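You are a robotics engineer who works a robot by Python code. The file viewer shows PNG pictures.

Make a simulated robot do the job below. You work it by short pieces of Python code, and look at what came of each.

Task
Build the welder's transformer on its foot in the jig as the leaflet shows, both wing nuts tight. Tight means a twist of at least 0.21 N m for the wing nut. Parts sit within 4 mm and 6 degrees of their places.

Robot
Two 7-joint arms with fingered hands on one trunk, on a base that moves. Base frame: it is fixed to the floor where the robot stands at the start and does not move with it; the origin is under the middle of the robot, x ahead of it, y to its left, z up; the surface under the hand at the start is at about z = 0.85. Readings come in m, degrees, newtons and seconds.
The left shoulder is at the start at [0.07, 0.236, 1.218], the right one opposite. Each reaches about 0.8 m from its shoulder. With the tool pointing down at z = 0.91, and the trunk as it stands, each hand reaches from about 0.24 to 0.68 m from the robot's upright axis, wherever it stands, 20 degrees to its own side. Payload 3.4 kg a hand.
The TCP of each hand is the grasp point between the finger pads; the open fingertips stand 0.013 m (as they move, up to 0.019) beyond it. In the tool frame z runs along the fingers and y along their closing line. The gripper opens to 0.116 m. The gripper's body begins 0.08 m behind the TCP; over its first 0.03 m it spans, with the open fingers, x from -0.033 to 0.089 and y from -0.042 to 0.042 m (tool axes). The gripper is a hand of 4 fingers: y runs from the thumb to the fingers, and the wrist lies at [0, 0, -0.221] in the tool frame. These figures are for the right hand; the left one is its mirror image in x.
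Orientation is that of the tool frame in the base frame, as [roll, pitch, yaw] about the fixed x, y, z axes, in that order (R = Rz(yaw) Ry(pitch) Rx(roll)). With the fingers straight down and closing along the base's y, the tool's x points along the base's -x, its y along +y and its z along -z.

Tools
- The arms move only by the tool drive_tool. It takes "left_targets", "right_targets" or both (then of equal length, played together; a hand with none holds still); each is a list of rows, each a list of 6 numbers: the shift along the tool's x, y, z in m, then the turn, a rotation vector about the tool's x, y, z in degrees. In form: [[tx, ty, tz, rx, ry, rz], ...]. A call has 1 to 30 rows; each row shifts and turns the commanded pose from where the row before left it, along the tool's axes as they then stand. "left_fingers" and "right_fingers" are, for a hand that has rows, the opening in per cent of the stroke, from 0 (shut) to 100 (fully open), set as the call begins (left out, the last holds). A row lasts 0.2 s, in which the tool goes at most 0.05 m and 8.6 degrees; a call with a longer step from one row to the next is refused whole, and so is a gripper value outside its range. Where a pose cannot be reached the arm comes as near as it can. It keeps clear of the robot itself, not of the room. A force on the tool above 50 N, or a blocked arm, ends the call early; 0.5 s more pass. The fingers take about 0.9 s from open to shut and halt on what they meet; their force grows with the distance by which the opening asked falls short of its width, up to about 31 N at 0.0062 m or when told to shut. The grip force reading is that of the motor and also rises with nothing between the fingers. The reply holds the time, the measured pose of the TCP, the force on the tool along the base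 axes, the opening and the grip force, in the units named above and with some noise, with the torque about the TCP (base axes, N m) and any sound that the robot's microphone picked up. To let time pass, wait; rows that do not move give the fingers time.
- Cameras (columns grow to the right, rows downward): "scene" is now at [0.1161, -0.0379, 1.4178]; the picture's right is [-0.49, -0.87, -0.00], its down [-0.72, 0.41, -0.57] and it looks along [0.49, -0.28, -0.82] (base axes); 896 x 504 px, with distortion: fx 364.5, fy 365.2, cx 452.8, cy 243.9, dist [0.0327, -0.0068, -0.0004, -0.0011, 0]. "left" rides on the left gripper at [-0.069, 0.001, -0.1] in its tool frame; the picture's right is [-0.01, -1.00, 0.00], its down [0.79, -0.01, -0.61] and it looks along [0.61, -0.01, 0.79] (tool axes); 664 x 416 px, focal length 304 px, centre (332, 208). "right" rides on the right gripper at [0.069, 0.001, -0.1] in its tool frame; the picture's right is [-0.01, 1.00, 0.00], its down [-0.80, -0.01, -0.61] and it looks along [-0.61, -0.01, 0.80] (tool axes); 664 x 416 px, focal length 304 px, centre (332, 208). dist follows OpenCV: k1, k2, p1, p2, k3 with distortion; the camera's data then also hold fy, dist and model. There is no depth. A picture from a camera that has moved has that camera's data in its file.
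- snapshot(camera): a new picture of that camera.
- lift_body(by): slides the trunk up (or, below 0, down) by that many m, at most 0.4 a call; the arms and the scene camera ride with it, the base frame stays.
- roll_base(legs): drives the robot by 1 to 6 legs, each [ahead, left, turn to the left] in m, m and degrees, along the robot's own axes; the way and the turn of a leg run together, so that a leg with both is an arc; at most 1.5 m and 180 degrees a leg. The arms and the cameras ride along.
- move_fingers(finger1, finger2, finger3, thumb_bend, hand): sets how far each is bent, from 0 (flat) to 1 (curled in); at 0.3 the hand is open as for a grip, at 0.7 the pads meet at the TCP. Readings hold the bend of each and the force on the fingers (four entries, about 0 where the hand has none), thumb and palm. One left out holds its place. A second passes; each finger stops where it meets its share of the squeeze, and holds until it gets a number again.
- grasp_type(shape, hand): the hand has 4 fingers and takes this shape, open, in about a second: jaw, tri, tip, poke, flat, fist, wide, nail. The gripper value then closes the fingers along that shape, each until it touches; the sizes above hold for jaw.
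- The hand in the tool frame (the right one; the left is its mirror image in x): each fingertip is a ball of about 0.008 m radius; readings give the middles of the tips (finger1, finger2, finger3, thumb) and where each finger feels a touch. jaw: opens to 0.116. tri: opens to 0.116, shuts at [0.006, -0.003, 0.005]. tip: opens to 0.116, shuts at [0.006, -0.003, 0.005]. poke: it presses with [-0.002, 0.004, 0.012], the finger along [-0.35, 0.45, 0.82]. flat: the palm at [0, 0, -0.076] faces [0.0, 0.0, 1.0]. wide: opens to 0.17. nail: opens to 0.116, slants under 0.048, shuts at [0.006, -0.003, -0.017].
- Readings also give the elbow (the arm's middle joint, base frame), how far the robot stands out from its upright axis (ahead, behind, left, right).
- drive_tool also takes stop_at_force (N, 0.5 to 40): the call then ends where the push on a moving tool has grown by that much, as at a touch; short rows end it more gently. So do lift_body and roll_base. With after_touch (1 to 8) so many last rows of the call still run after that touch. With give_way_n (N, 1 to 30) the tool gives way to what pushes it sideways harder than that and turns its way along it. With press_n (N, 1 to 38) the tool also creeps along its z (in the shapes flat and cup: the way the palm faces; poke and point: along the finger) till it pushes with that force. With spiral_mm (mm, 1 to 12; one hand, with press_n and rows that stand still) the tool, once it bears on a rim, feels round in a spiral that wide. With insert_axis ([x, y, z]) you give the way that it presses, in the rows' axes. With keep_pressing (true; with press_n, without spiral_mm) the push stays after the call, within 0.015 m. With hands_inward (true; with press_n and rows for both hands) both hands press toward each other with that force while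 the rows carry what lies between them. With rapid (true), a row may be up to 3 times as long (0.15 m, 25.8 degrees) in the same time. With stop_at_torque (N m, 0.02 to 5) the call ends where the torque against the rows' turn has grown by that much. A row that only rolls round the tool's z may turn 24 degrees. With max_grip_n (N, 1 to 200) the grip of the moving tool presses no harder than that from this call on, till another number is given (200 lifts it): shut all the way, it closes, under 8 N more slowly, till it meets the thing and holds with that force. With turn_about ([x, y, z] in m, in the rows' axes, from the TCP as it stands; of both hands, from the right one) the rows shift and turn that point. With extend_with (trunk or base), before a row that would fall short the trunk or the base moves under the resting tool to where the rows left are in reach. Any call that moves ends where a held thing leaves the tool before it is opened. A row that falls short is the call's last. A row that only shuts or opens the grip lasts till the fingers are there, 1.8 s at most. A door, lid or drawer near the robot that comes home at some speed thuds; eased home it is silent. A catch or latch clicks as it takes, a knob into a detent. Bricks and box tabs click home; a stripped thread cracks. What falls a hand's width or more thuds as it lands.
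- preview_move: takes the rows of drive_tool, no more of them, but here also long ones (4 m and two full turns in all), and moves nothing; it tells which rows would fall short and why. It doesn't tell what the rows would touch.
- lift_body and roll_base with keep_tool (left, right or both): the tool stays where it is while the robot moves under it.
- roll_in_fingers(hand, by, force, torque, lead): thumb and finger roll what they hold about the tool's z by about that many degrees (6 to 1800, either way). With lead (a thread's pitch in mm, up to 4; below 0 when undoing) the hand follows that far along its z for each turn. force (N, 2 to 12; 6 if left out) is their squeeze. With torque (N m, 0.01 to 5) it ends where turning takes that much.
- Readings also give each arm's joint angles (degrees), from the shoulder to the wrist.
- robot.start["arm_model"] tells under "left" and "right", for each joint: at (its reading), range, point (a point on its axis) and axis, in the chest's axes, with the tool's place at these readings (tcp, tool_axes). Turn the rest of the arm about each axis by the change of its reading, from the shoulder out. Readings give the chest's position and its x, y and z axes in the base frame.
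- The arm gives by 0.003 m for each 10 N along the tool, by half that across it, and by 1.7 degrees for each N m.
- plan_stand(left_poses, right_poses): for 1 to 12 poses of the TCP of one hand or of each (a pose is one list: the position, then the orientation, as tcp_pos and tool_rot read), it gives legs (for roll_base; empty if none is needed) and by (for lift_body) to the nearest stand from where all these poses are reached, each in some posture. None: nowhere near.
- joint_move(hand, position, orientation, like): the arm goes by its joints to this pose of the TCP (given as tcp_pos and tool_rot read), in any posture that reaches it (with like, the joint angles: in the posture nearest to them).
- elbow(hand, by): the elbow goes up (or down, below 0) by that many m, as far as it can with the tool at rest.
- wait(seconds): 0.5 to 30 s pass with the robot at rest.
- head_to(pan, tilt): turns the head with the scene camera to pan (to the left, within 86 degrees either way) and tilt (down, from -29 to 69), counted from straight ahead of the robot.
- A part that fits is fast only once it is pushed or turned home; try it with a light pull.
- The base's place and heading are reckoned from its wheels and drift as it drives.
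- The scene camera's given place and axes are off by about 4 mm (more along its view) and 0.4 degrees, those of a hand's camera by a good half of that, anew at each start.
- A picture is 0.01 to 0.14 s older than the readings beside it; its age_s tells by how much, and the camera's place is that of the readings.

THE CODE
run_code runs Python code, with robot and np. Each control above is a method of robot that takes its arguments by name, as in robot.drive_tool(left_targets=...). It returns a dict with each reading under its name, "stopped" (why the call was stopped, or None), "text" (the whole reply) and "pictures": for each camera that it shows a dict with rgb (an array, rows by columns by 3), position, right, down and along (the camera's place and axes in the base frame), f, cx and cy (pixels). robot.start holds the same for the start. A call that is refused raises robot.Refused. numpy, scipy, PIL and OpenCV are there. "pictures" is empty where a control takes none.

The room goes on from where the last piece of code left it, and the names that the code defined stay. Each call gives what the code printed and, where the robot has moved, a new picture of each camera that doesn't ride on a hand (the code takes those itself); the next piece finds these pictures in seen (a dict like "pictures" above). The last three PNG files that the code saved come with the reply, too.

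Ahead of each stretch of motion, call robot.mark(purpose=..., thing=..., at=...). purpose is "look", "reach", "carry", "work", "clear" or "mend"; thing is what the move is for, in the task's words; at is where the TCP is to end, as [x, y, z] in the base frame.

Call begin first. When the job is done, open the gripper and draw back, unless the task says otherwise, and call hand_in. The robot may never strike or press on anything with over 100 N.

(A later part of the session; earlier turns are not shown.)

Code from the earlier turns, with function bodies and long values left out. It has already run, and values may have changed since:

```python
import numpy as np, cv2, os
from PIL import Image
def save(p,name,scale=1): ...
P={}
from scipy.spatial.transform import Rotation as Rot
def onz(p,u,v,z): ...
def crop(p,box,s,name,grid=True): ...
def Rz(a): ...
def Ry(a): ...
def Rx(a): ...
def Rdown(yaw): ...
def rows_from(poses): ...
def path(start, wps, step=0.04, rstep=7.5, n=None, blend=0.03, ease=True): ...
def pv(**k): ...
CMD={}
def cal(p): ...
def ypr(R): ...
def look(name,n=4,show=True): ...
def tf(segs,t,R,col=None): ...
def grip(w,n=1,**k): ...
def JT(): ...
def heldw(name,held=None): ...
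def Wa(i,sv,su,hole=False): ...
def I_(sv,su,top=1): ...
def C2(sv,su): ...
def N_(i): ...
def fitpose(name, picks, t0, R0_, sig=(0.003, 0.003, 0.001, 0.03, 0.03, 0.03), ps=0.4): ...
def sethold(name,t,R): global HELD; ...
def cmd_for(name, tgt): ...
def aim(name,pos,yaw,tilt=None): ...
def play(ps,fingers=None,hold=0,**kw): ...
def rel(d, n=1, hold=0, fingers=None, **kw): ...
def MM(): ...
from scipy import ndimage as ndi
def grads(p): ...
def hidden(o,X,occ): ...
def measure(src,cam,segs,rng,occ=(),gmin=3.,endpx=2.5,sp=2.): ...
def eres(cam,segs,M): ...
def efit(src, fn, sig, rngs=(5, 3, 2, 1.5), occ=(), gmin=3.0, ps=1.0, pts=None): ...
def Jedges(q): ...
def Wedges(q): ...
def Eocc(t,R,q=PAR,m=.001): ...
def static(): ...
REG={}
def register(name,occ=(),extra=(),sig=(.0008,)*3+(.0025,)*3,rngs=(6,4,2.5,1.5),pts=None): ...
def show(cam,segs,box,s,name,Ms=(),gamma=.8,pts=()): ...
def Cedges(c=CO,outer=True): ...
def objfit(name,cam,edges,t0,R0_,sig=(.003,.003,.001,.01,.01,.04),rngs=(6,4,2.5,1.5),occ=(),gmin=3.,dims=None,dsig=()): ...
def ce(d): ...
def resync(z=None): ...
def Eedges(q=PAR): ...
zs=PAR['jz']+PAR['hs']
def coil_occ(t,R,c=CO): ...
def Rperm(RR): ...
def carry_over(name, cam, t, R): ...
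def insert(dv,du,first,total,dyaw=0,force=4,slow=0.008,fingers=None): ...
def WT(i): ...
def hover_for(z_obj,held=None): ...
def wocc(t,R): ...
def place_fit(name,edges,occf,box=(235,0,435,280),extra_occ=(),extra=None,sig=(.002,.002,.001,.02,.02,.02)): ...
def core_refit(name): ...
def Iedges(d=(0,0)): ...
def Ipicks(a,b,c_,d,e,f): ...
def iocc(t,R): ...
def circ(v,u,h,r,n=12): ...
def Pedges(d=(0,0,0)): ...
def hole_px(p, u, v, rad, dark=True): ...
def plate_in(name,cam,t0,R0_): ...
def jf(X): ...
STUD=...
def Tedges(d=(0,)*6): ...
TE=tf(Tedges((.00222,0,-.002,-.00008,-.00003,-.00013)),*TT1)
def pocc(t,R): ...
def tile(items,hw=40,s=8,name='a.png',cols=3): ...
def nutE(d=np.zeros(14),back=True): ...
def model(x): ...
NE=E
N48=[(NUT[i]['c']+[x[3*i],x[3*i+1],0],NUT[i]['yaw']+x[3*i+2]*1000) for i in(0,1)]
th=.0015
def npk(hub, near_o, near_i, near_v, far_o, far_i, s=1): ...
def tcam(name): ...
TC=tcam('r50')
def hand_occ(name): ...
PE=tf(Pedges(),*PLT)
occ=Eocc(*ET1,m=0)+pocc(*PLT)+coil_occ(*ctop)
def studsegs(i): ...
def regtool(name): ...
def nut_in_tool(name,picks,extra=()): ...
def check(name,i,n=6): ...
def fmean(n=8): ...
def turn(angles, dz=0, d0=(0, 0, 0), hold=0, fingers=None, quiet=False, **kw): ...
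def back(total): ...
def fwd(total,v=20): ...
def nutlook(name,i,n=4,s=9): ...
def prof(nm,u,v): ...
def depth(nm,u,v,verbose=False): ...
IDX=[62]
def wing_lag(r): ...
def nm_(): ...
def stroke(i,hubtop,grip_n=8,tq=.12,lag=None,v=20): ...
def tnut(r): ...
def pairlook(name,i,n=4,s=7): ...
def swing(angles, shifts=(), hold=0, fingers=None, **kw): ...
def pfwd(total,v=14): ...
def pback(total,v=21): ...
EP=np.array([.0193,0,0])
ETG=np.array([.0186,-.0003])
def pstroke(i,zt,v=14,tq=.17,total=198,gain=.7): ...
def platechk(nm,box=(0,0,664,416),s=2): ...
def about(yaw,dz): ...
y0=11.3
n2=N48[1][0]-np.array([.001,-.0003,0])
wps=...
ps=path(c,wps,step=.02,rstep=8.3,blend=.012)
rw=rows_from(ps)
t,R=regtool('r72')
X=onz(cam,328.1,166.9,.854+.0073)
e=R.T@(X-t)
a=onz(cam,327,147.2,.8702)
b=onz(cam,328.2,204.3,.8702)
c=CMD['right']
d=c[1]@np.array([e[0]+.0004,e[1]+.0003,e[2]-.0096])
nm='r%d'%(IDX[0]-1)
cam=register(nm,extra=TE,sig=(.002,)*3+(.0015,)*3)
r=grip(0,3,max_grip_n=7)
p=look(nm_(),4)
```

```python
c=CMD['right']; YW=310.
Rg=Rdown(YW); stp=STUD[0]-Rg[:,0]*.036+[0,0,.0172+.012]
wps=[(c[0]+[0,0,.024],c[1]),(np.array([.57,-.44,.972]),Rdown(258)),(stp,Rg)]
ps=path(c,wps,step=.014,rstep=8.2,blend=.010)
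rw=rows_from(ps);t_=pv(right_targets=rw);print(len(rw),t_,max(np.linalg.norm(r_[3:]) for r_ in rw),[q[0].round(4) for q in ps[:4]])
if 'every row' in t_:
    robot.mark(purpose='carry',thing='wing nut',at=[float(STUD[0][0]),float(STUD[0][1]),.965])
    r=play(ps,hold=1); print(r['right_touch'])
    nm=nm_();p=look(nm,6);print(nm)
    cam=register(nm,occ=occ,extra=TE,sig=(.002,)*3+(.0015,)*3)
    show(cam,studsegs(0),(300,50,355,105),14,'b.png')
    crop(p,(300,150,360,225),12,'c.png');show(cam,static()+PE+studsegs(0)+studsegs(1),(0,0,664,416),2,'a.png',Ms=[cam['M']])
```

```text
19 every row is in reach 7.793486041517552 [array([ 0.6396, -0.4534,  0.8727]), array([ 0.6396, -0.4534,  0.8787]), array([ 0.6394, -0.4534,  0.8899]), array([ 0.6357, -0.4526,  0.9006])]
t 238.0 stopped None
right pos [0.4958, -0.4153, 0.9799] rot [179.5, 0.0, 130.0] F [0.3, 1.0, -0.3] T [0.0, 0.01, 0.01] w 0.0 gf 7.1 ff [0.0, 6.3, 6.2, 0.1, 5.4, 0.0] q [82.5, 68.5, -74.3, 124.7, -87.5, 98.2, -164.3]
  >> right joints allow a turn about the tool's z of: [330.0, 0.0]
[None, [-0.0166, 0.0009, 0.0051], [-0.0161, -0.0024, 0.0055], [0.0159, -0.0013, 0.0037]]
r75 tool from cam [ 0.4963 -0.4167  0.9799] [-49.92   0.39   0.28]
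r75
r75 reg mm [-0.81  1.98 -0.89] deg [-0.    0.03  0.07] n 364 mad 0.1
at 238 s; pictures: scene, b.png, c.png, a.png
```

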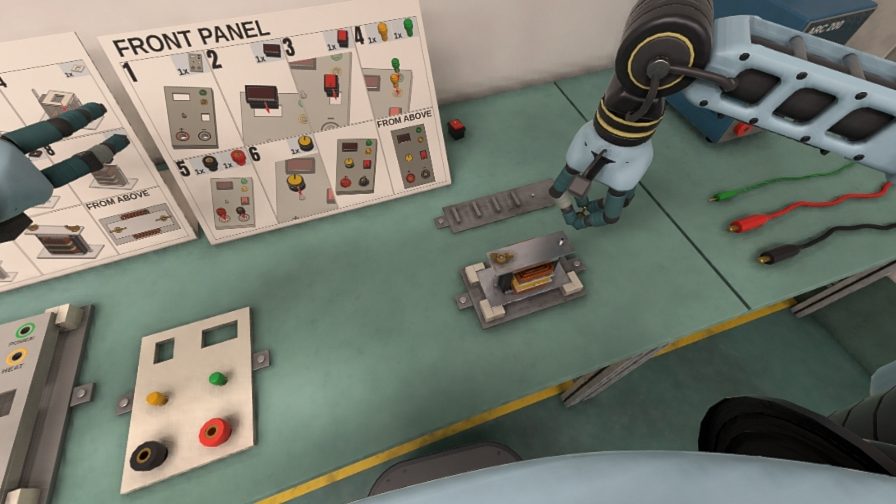

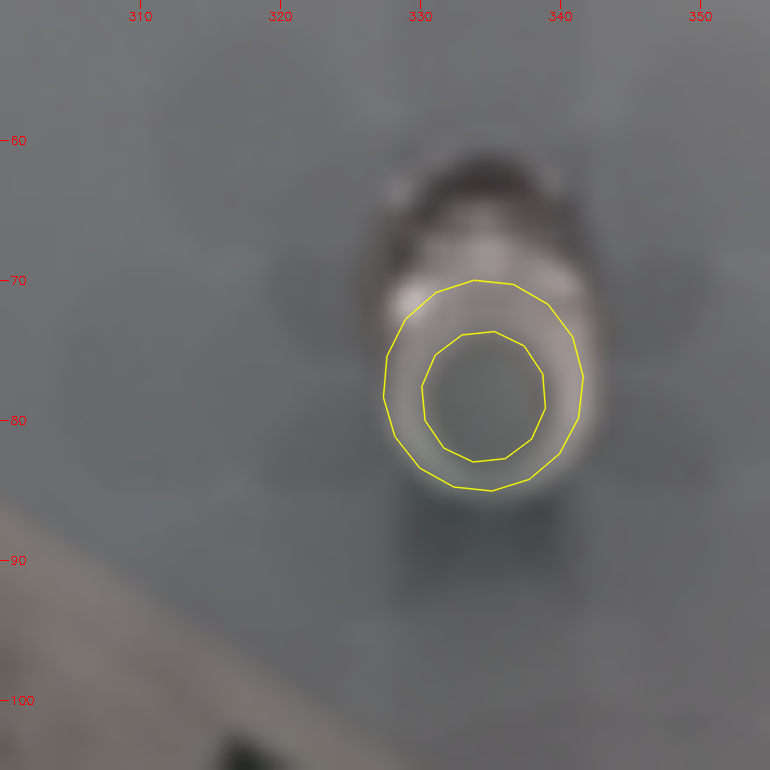

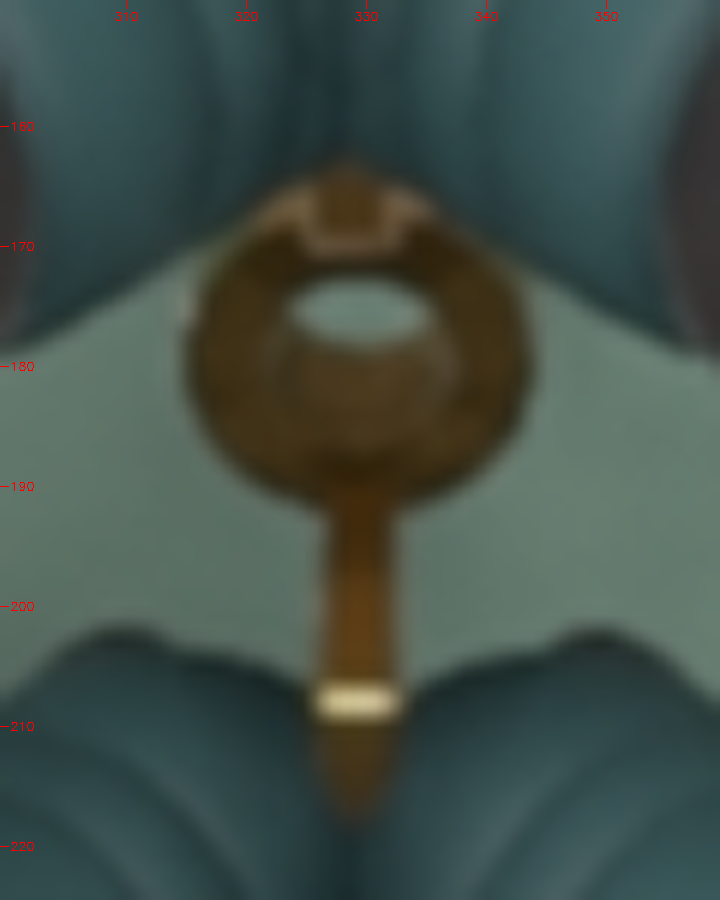

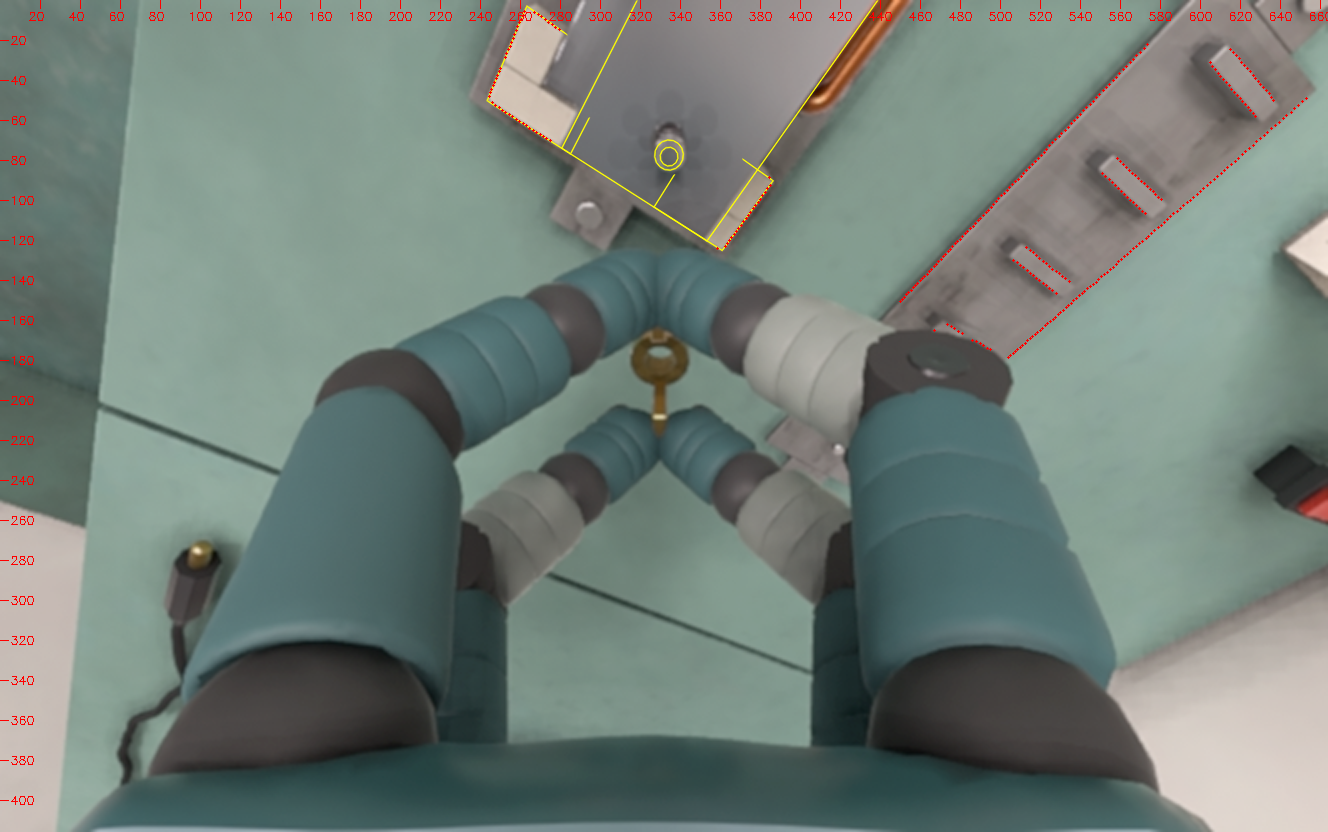

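```python
print(r['right_fingertips'])
for nm,u in (('r53',329.8),('r75',329.9)):
    vs,o=prof(nm,u,180);g=o[1];print(nm,'G',np.interp(np.arange(166,196),vs,g).round().astype(int))
    gg=ndi.gaussian_filter1d(g,3,order=1);m=(vs>171)&(vs<176);a=vs[m][np.argmax(gg[m])];m=(vs>175)&(vs<182);b=vs[m][np.argmin(gg[m])];print(a,b)
tile([('r53',330,188),('r75',330,188)],hw=34,s=11,name='a.png',cols=2)
pk=[((0,0,.0073),329.35,179.7)]*2+[((.0089,th,.0157),324.9,170.6),((.0089,-th,.0157),333,170.6),((-.0089,th,.0157),325.7,208),((-.0089,-th,.0157),332.8,208),((-.0029,0,0),329.4,178.2),((.0029,0,.0073),329.4,172.9)]
NB2,NR2=nut_in_tool('r75',pk)
_=nut_in_tool('r53',[((0,0,.0073),329.25,179.7)]*2+[((.0089,th,.0157),324.4,171.6),((.0089,-th,.0157),332.7,171.6),((-.0089,th,.0157),326.2,208),((-.0089,-th,.0157),333.2,208),((-.0029,0,0),329.3,177.2),((.0029,0,.0073),329.3,173.2)])
show(TC|{'rgb':P['r75']['rgb']},tf(NE+circ(0,0,0,.0029,12),NB2,NR2),(300,150,360,225),12,'b.png')
```

```text
[[0.0189, 0.0045, 0.0031], [-0.0189, 0.0067, 0.0031], [-0.0188, -0.0069, 0.0039], [0.0185, -0.0051, 0.003]]
r53 G [ 77  79  81  82  86  94  82  70  95 117 116  97  66  50  48  48  49  50
  52  52  53  61  70  70  60  45  38  39  40  42]
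173.89999999999944 177.39999999999924
r75 G [ 55  55  54  58  70  63  42  60 104 125 126 122 109  83  63  58  58  58
  55  53  55  51  41  35  36  40  42  42  42  43]
173.39999999999947 178.79999999999916
shift mm [-0.75  0.45 -0.14] turn [-0.04  1.98 -0.39] rms 0.36
nut base in tool mm [-0.75 -0.45 16.94] axis lean [ 1.98 -0.03]
shift mm [-0.67  0.53 -0.34] turn [0.31 0.26 0.54] rms 0.27
nut base in tool mm [-0.67 -0.53 17.14] axis lean [0.26 0.31]
at 238 s; pictures: a.png, b.png
```

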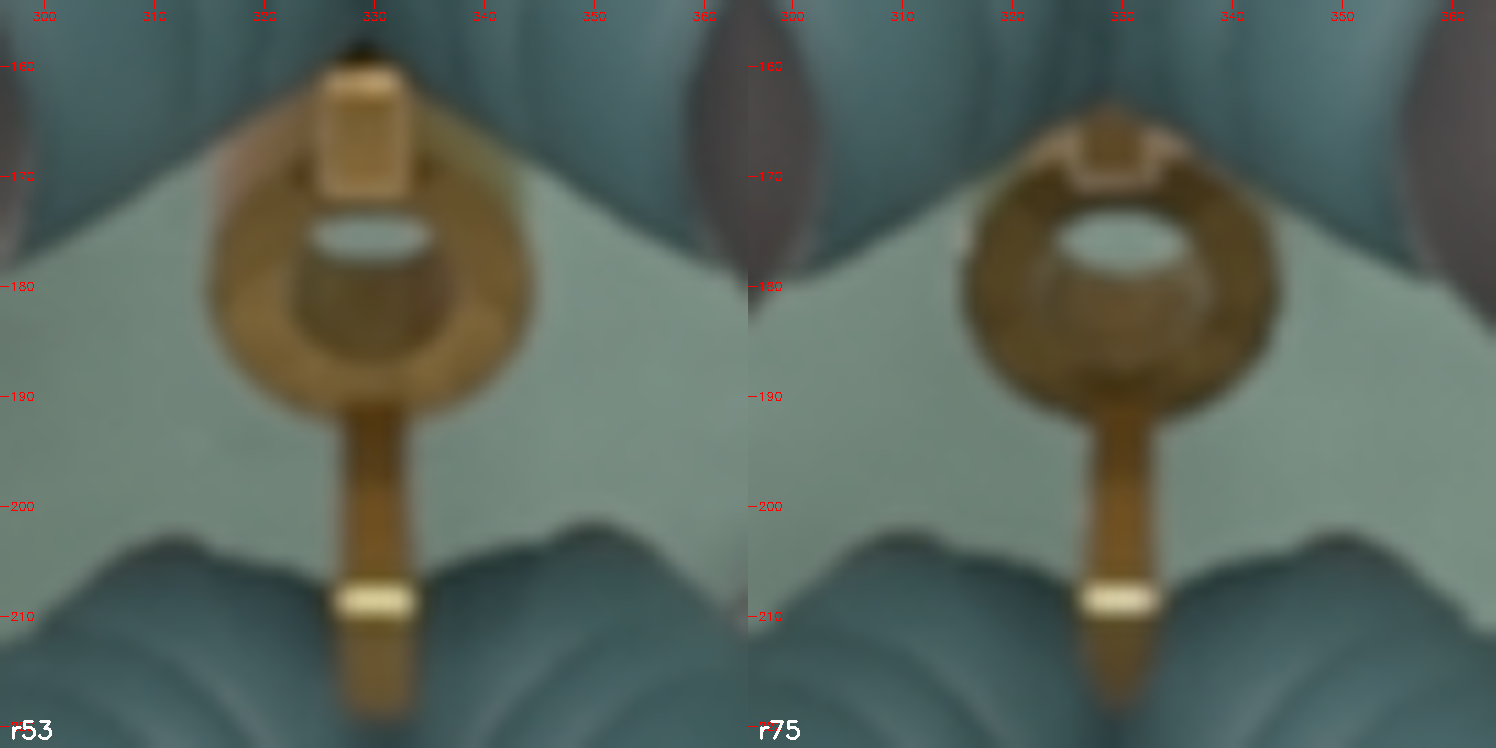

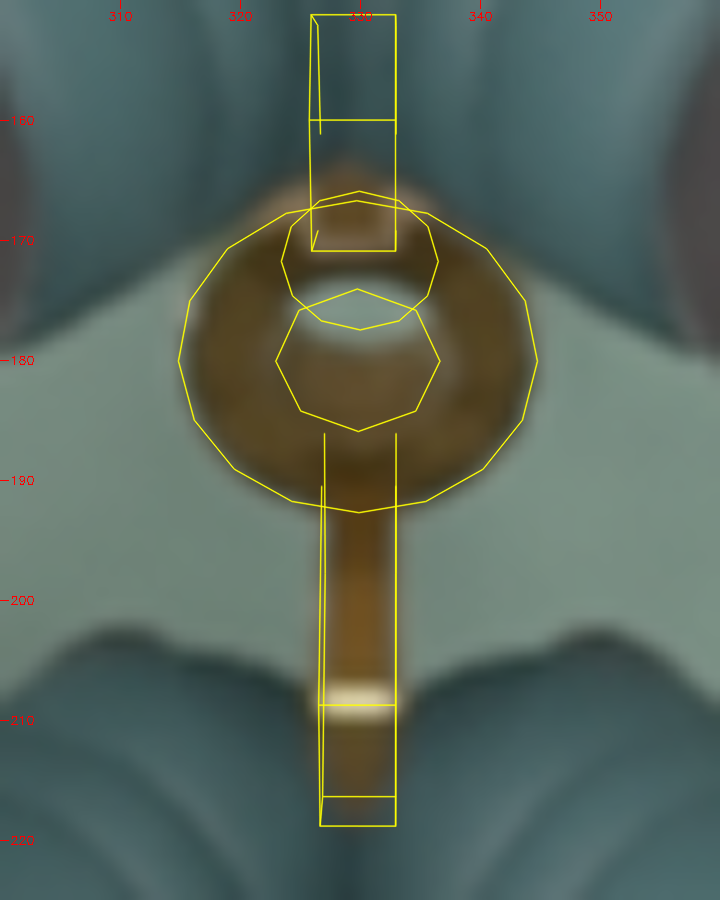

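```python
cam=REG['r75']
PL2=(np.array([.4686,-.3405,.9430]),Rz(6.2)@Rx(-.8))
tP,RP,M,sg=objfit('r75',cam,Pedges(),*PL2,sig=(.001,.001,.0004,.005,.004,.01),rngs=(3,2,1.5))
PE=tf(Pedges(),tP,RP); PL2=(tP,RP)
X=onz(cam,334.8,78.0,zs);print(X.round(4),STUD[0].round(4));STUD[0]=X
NB=np.array([-.00095,-.00045,.017]);t,R=regtool('r75');d=STUD[0]-(t+R@NB);print((d*1000).round(2),ypr(R))
c=CMD['right']; Rn=c[1]@Rot.from_rotvec(Rot.from_matrix(R.T@Rdown(ypr(R)[0])).as_rotvec()).as_matrix()
d=STUD[0]-(t+Rdown(ypr(R)[0])@NB)
r=play(path(c,[(c[0]+d*[.8,.8,.4],Rn),(c[0]+d+[0,0,.003],Rn)],n=5,blend=.004,step=.01),hold=1)
nm=nm_();d=check(nm,0)
cam=REG[nm];show(cam,static()+PE+studsegs(0),(180,0,500,260),4,'a.png',Ms=[cam['M']])
```

```text
obj [ 0.4687 -0.3403  0.9427] yaw 5.92 lean [-0.03  0.64] | shift [ 0.1   0.24 -0.25] [ 0.16  0.04 -0.28] dims [] sd [0.15 0.15 0.38] [0.28 0.23 0.17] n 140 mad 0.15
[ 0.4742 -0.386   0.9502] [ 0.4742 -0.3861  0.9502]
[-21.72  29.61 -11.72] [-49.96   0.44   0.32]
t 240.0 stopped None
right pos [0.4735, -0.3848, 0.971] rot [-179.7, -0.2, 130.0] F [0.1, 0.4, 1.9] T [0.01, 0.05, -0.02] w 0.0 gf 7.0 ff [5.6, 6.5, 6.5, 0.0, 6.0, 0.1] q [84.4, 65.5, -77.7, 129.3, -87.0, 97.2, -156.5]
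  >> right joints allow a turn about the tool's z of: [320.0, -10.0]
r76 reg mm [ 0.11  1.04 -0.76] deg [0.1  0.04 0.13] n 420 mad 0.15
r76 tool [ 0.4741 -0.3841  0.9701] [-50.08  -0.31   0.08] stud top - nut base (mm) [-0.1  -0.86 -2.89] in tool [-0.61 -0.62  2.89]
at 240 s; pictures: scene, a.png
```

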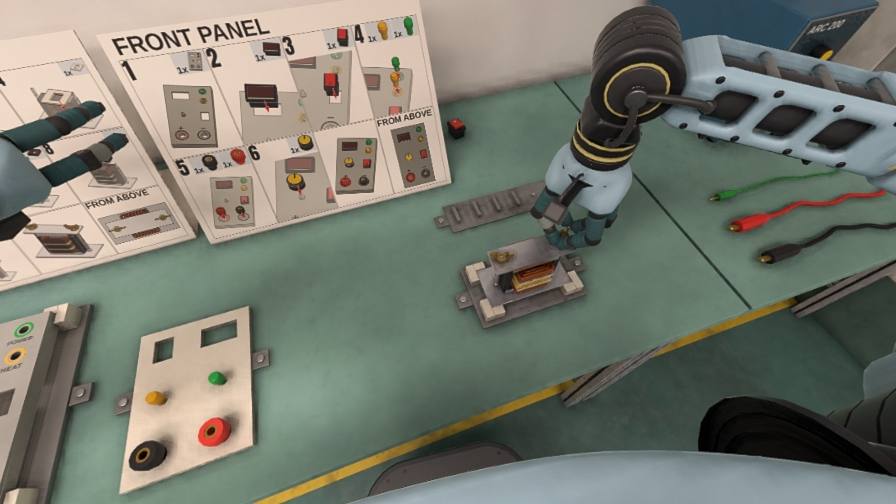

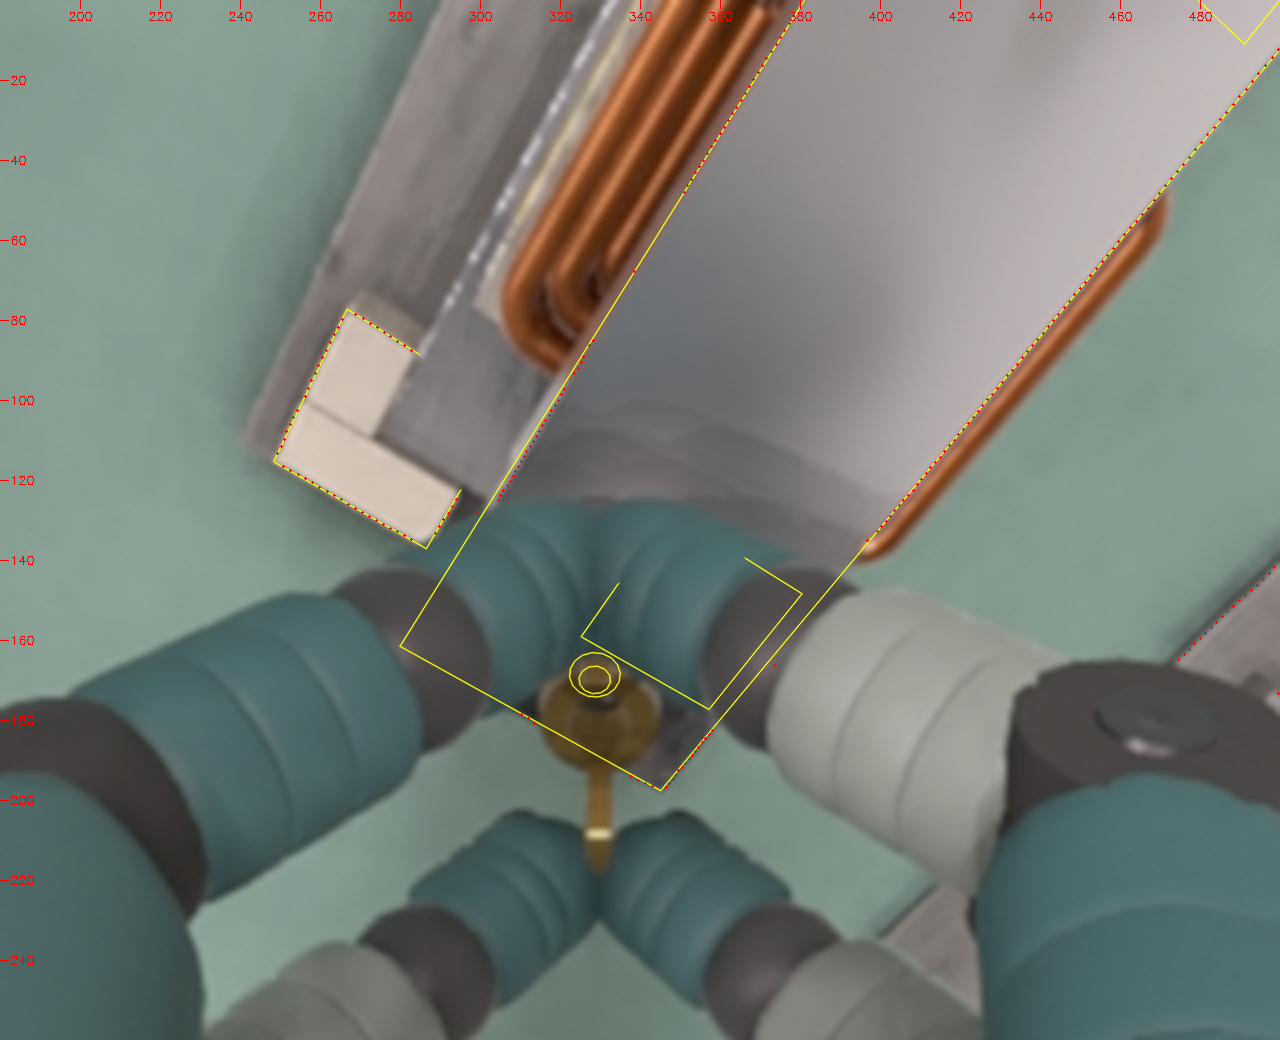

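```python
r=rel(d*[.9,.9,1]+[0,0,.0006],n=2,hold=2,stop_at_force=2.5)
nm=nm_();d=check(nm,0)
crop(P[nm],(300,150,360,225),12,'a.png')
```

```text
t 241.3 stopped stopped in row 4 (right hand): the force on the tool changed by as much as was asked; the commanded pose now lies on the row's line, as far along as the tool got
right pos [0.473, -0.3845, 0.9685] rot [-179.7, -0.3, 130.0] F [-0.2, 1.3, 1.3] T [0.09, 0.04, 0.03] w 0.0 gf 6.9 ff [6.0, 6.4, 5.6, 0.0, 6.9, 0.1] q [84.0, 65.6, -77.8, 129.3, -87.4, 96.8, -156.6]
  >> right joints allow a turn about the tool's z of: [330.0, -10.0]
  >> stopped in row 4 (right hand): the force on the tool changed by as much as was asked; the commanded pose now lies on the row's line, as far along as the tool got
r77 reg mm [-0.17  1.12 -0.  ] deg [0.02 0.09 0.13] n 458 mad 0.18
r77 tool [ 0.4738 -0.3842  0.9671] [-50.09  -0.31   0.14] stud top - nut base (mm) [ 0.2  -0.75  0.11] in tool [-0.7  -0.33 -0.11]
at 241 s; pictures: scene, a.png
```

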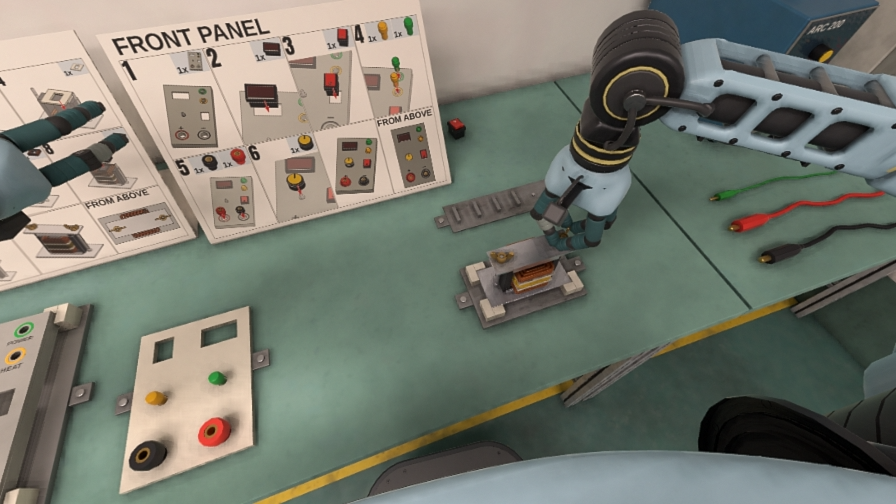

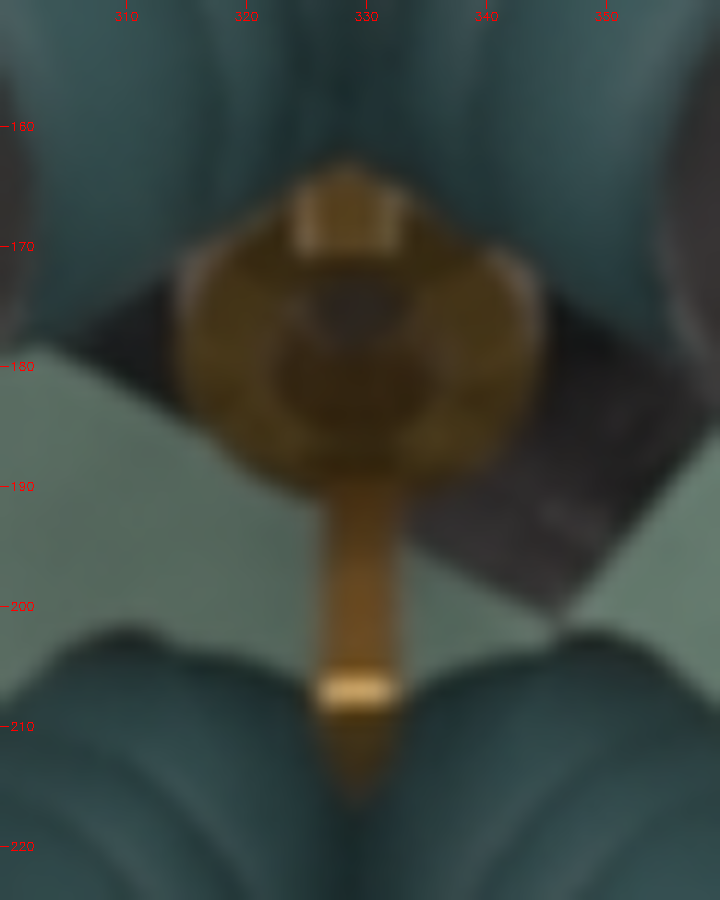

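```python
CMD['right']=(np.array([.4736,-.3843,.9675]),CMD['right'][1])
ECC=np.array([-.0005,-.0004,0])
robot.mark(purpose='work',thing='wing nut',at=[float(STUD[0][0]),float(STUD[0][1]),.9655])
r=turn([4,8,12]+[15]*19+[8,3],press_n=2,stop_at_torque=.12)
nm=nm_();cam=nutlook(nm,0);print(nm,r['right_fingertips'])
```

```text
t 246.7 None pos [0.473, -0.3845, 0.968] yaw -10.1 F [0.6, 1.1, 2.8] T [0.02, -0.02, 0.02] gf 6.8 ff [0.0, 7.1, 4.6, 0.0, 7.8, 0.1] j7 163.5
   touch [None, [-0.0157, 0.0033, 0.0066], [-0.0157, 0.0007, 0.0045], [0.0158, -0.0028, 0.0035]]
r78 reg mm [0.1  1.98 0.7 ] deg [-0.03  0.05  0.11] n 255 mad 0.31
   tool [ 0.4732 -0.3845  0.9667] [-10.2   -0.37   0.01] stud axis in tool [-1.3  -1.23 16.41]
r78 [[0.0189, 0.0045, 0.0031], [-0.0192, 0.0072, 0.005], [-0.0188, -0.0054, 0.0028], [0.0185, -0.0051, 0.003]]
at 247 s; pictures: scene, a.png
```

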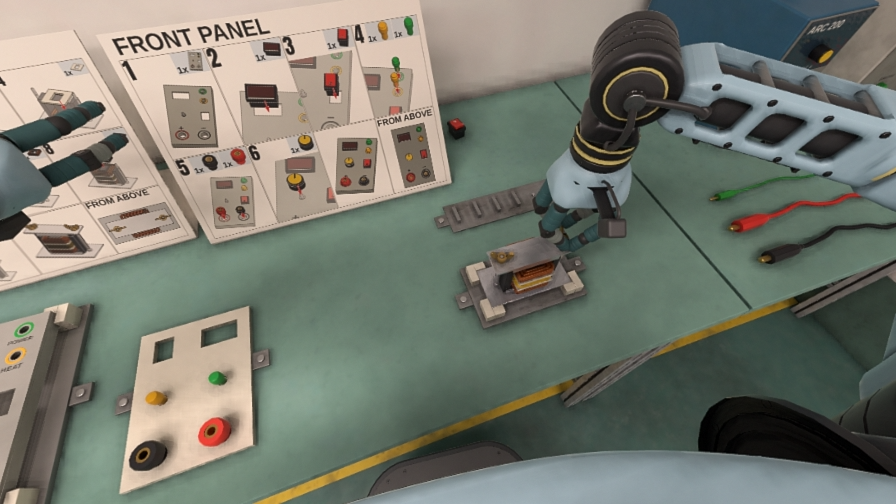

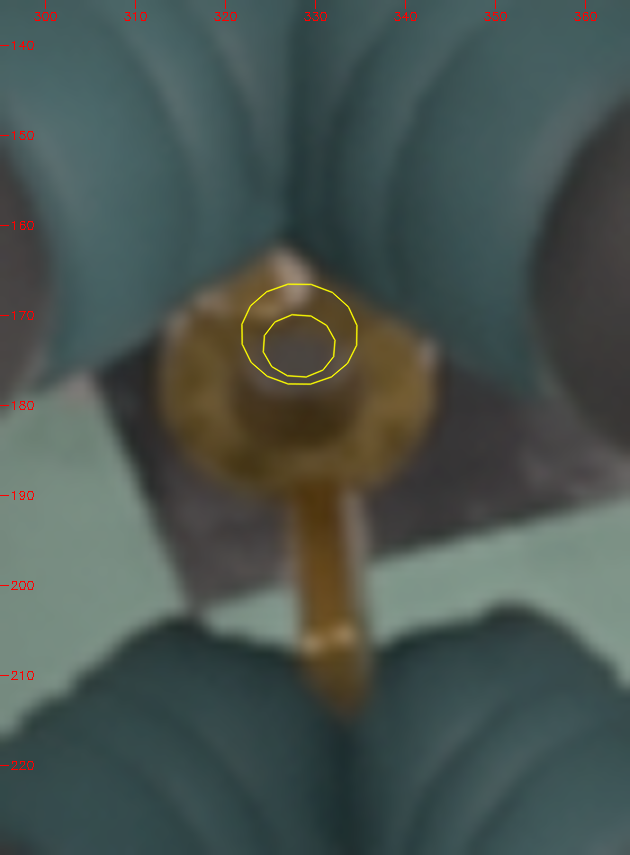

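```python
depth('r78',328.2,178.2,True)
t,R=regtool('r78');CMD['right']=(t.copy(),CMD['right'][1])
D=CMD['right'][1]@(np.array([-.0013,-.0012,0])-np.r_[ETG,0])+[0,0,-.0018]
r=swing([0,-4,-12]+[-22.5]*13+[-15,-7],shifts=[(0,0,0),D*.3,D*.4,D*.3],fingers=.036,max_grip_n=200,rapid=True)
nm=nm_();e=pairlook(nm,0);print(nm)
```

```text
r78 184.9 179.0 gap px 5.9
   B [27 34 41 45 46 45 44 41 30 17 12 12 11 11 18 25]
t 251.5 None pos [0.4887, -0.3985, 0.9647] yaw -39.4 F [-0.4, -0.5, -0.7] T [-0.02, 0.02, -0.02] Tnut -0.032 w 0.035 ff [0.0, 0.0, 0.0, 0.1, 0.0, 0.1] j7 -171.1
r79 reg mm [0.09 1.87 0.73] deg [-0.04  0.08 -0.01] n 411 mad 0.19
   tool [ 0.4886 -0.3979  0.9645] [-39.5   -0.26  -0.16] stud top in tool [18.71  0.15 14.31]
r79
at 251 s; pictures: scene, a.png
```

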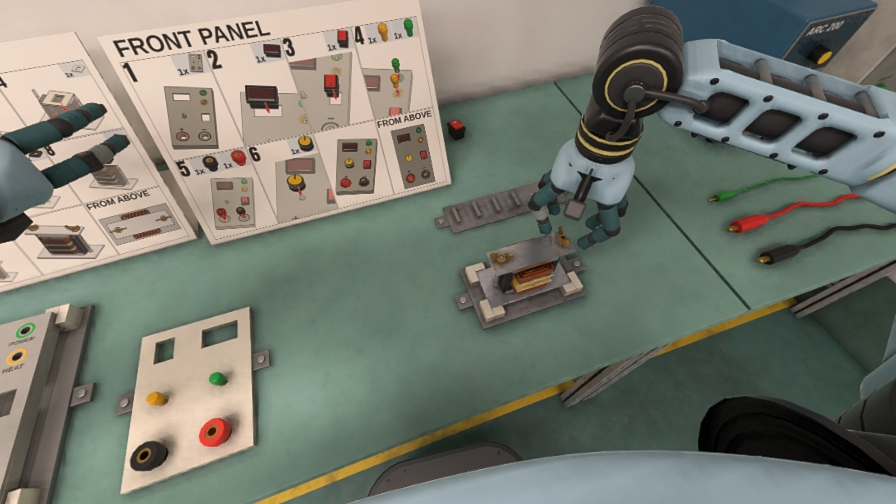

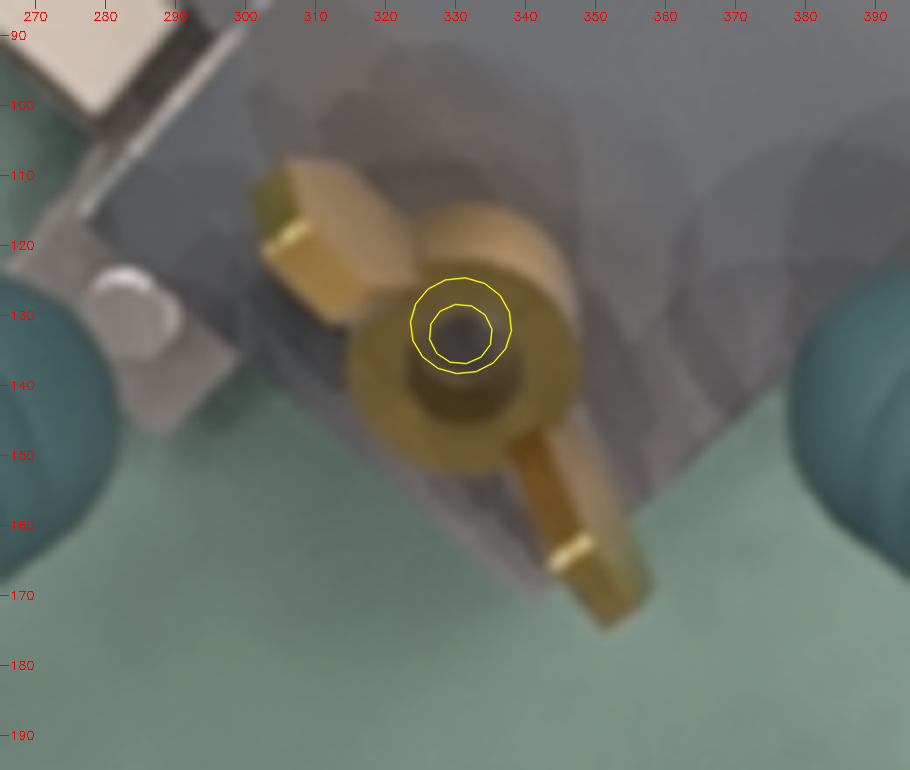

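```python
r=swing(pfwd(330,14.6),shifts=[CMD['right'][1]@np.r_[e[:2]-ETG,0]*.6+[0,0,-.0005]],fingers=.010,rapid=True,stop_at_torque=.17)
if not r['stopped'] and tnut(r)<.12:
    for zt in (.9633,.9628):
        r=pstroke(0,zt,gain=.6)
        if r['stopped'] or tnut(r)>.12: break
e=pairlook(nm_(),0)
```

```text
t 257.7 None pos [0.494, -0.388, 0.9644] yaw -9.4 F [2.0, 1.6, 3.6] T [-0.03, 0.06, -0.03] Tnut 0.007 w 0.0081 ff [1.6, 0.0, 0.0, 0.1, 5.1, 0.0] j7 159.9
   touch [[0.0142, 0.008, 0.0036], None, None, [0.024, -0.0083, 0.0062]]
t 260.6 None pos [0.4554, -0.3885, 0.9638] yaw -171.6 F [1.0, -0.2, 1.5] T [-0.01, 0.02, 0.01] Tnut 0.017 w 0.0369 ff [0.0, 0.1, 0.0, 0.1, 0.0, 0.0] j7 -33.6
r80 reg mm [1.13 1.26 1.35] deg [-0.03  0.02  0.14] n 290 mad 0.24
   tool [ 0.4569 -0.3885  0.9637] [-171.63   -0.44   -0.28] stud top in tool [17.56 -0.06 13.33]
   shift [-0.6 -0.2 -0.2]
t 265.3 None pos [0.4926, -0.3877, 0.9646] yaw -9.6 F [0.9, 3.3, 1.6] T [-0.01, 0.03, -0.01] Tnut 0.056 w 0.0073 ff [2.7, 0.1, 0.0, 0.0, 2.9, 0.0] j7 159.8
   touch [[0.0141, 0.0083, 0.0051], None, None, [0.0238, -0.0085, 0.0042]]
t 268.2 None pos [0.4544, -0.3883, 0.964] yaw -171.4 F [0.4, -1.3, 0.4] T [0.01, 0.03, -0.01] Tnut 0.016 w 0.0361 ff [0.0, 0.1, 0.0, 0.0, 0.0, 0.1] j7 -34.0
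r81 reg mm [ 0.77  1.64 -1.25] deg [-0.04  0.01  0.1 ] n 280 mad 0.2
   tool [ 0.456  -0.3886  0.9635] [-171.42   -0.4    -0.07] stud top in tool [18.41  0.09 13.07]
   shift [-0.1 -0.2 -0.4]
t 273.0 None pos [0.4922, -0.3875, 0.9639] yaw -9.7 F [0.4, 2.3, 1.3] T [-0.01, 0.04, -0.02] Tnut 0.025 w 0.0063 ff [2.0, 0.1, 0.0, 0.1, 2.8, 0.1] j7 160.3
   touch [[0.0136, 0.0079, 0.0051], None, None, [0.0251, -0.0078, 0.0027]]
r82 reg mm [ 0.8   0.67 -0.03] deg [ 0.01 -0.04  0.06] n 308 mad 0.37
   tool [ 0.4932 -0.388   0.9633] [-9.73 -0.37  0.03] stud top in tool [19.02 -1.23 13.22]
at 273 s; pictures: scene, b.png, a.png
```

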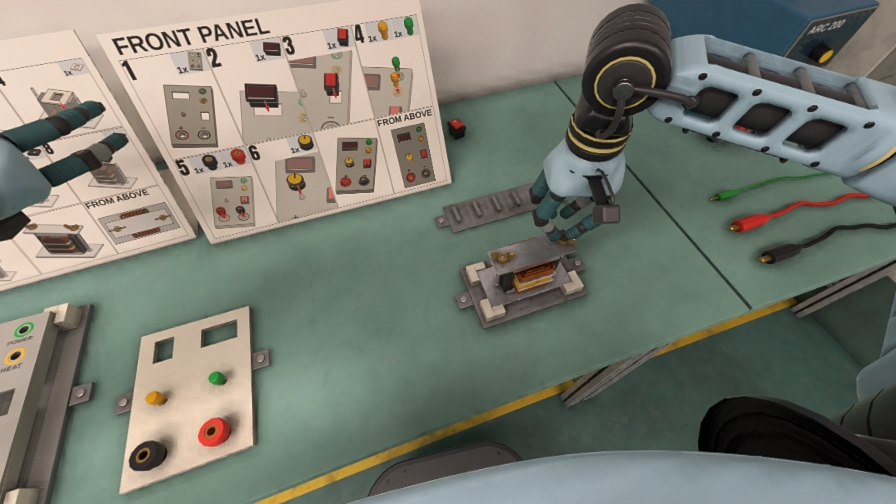

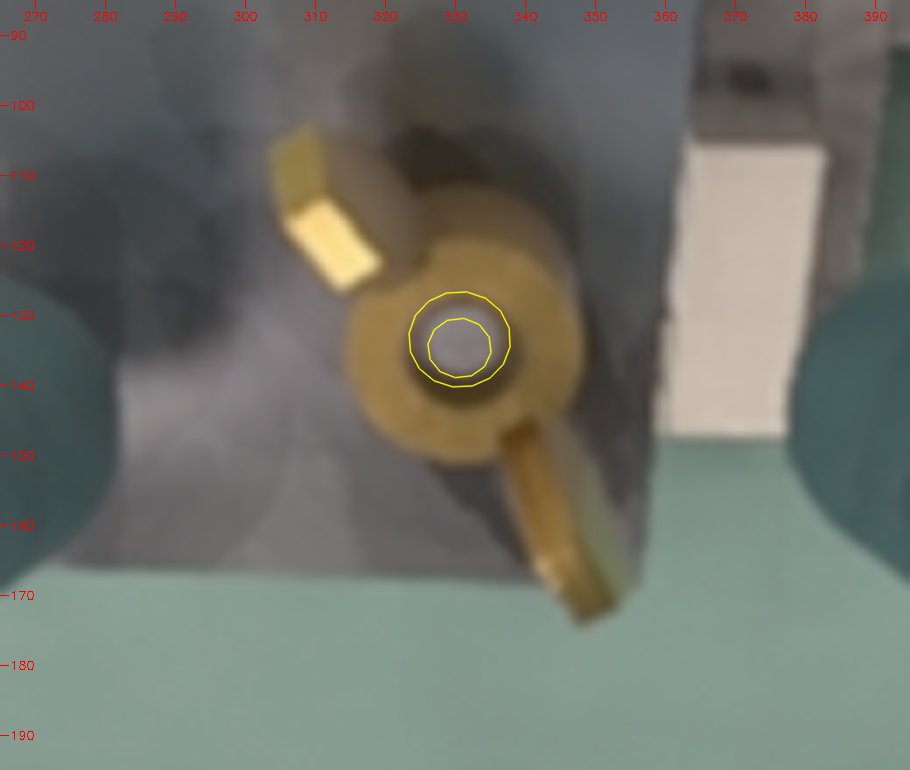

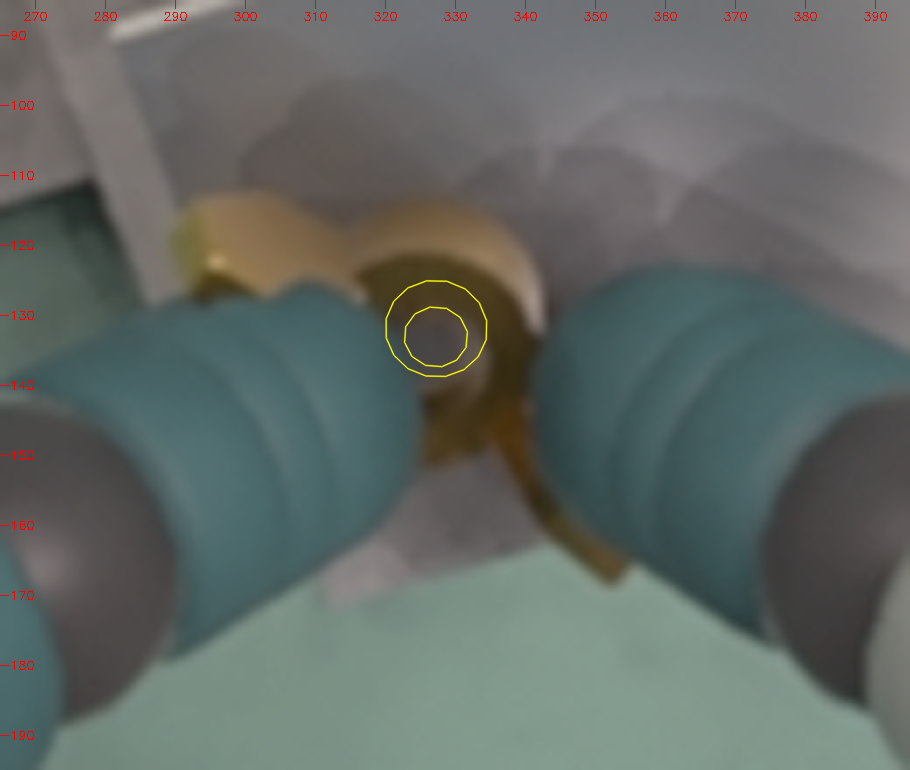

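```python
def pstroke(i,zt,v=14,tq=.17,total=198,gain=.6,dz=0):
    r=swing(pback(total),shifts=[(0,0,0),(0,0,dz/2),(0,0,dz/2)],fingers=.036,rapid=True)
    nm=nm_();e=pairlook(nm,i);t,R=regtool(nm)
    s=R@np.r_[e[:2]-ETG,0]*gain+[0,0,np.clip(.6*(zt-t[2]),-.0015,.0015)];print('   shift',(s*1000).round(1))
    Image.open('a.png').save('b.png')
    return swing(pfwd(total,v),shifts=[s],fingers=.011,rapid=True,stop_at_torque=tq)
for zt,dz in ((.9619,-.0013),(.9614,-.0005),(.9609,-.0005)):
    r=pstroke(0,zt,dz=dz,tq=.16)
    if r['stopped'] or tnut(r)>.10 or sum(r['right_finger forces'])>9: break
nm=nm_();e=pairlook(nm,0);print(nm,r['right_fingertips'])
```

```text
t 275.8 None pos [0.4537, -0.3892, 0.963] yaw -171.4 F [-1.0, -0.3, 0.8] T [0.0, 0.0, 0.0] Tnut 0.003 w 0.0365 ff [0.0, 0.0, 0.0, 0.0, 0.0, 0.0] j7 -34.0
r83 reg mm [1.46 1.5  0.79] deg [-0.07  0.04  0.21] n 275 mad 0.32
   tool [ 0.4561 -0.3881  0.9626] [-171.46   -0.39   -0.19] stud top in tool [18.31  0.55 12.21]
   shift [-0.1 -0.5 -0.4]
t 280.3 None pos [0.4914, -0.3899, 0.9606] yaw -9.3 F [-0.8, 0.6, -0.9] T [0.02, 0.02, 0.03] Tnut 0.039 w 0.0107 ff [2.2, 0.0, 0.0, 0.1, 1.4, 0.0] j7 159.9
   touch [[0.0128, 0.0108, 0.0046], None, None, [0.0238, -0.0082, 0.005]]
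t 283.2 None pos [0.4548, -0.3898, 0.9603] yaw -171.3 F [-0.3, -0.6, -0.4] T [0.0, -0.02, 0.0] Tnut 0.011 w 0.036 ff [0.0, 0.0, 0.1, 0.1, 0.1, 0.0] j7 -34.4
r84 reg mm [ 1.25  1.   -0.03] deg [ 0.02  0.03 -0.01] n 207 mad 0.35
   tool [ 0.456  -0.3901  0.9599] [-171.26   -0.38   -0.08] stud top in tool [18.68 -1.38  9.48]
   shift [-0.1  0.6  0.9]
t 287.2 None pos [0.4932, -0.3898, 0.9619] yaw -9.1 F [-0.6, 0.9, -1.1] T [0.02, -0.02, 0.06] Tnut 0.075 w 0.011 ff [3.2, 0.0, 0.1, 0.0, 1.9, 0.0] j7 159.4
   touch [[0.0139, 0.0103, 0.0045], None, None, [0.0239, -0.0092, 0.0033]]
t 290.7 None pos [0.455, -0.3886, 0.9619] yaw -171.4 F [-0.3, 0.2, 0.4] T [0.01, -0.01, 0.01] Tnut 0.005 w 0.0367 ff [0.0, 0.0, 0.0, 0.1, 0.0, 0.0] j7 -34.0
r85 reg mm [1.45 0.64 1.59] deg [-0.01 -0.01  0.06] n 275 mad 0.35
   tool [ 0.4559 -0.3891  0.9614] [-171.51   -0.38   -0.05] stud top in tool [18.64 -0.36 10.98]
   shift [ 0.   0.  -0.3]
t 295.2 stopped in row 17 (right hand): the torque grew by the amount asked; the commanded pose is now the measured one pos [0.4934, -0.3851, 0.9607] yaw 3.8 F [0.0, 2.2, 0.4] T [0.0, -0.01, 0.12] Tnut 0.162 w 0.0121 ff [6.9, 0.0, 0.1, 0.0, 6.7, 0.0] j7 147.5
   touch [[0.0131, 0.0126, 0.0051], None, None, [0.0244, -0.0111, 0.0058]]
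r86 reg mm [-0.47  1.1   0.26] deg [-0.08 -0.07  0.04] n 326 mad 0.2
   tool [ 0.4937 -0.3832  0.9602] [ 3.73 -0.5   0.17] stud top in tool [19.56 -1.54 10.11]
r86 [[0.0182, 0.0139, 0.005], [-0.0189, 0.0136, 0.0043], [-0.0192, -0.0124, 0.0046], [0.0186, -0.0136, 0.0053]]
at 295 s; pictures: scene, b.png, a.png
```

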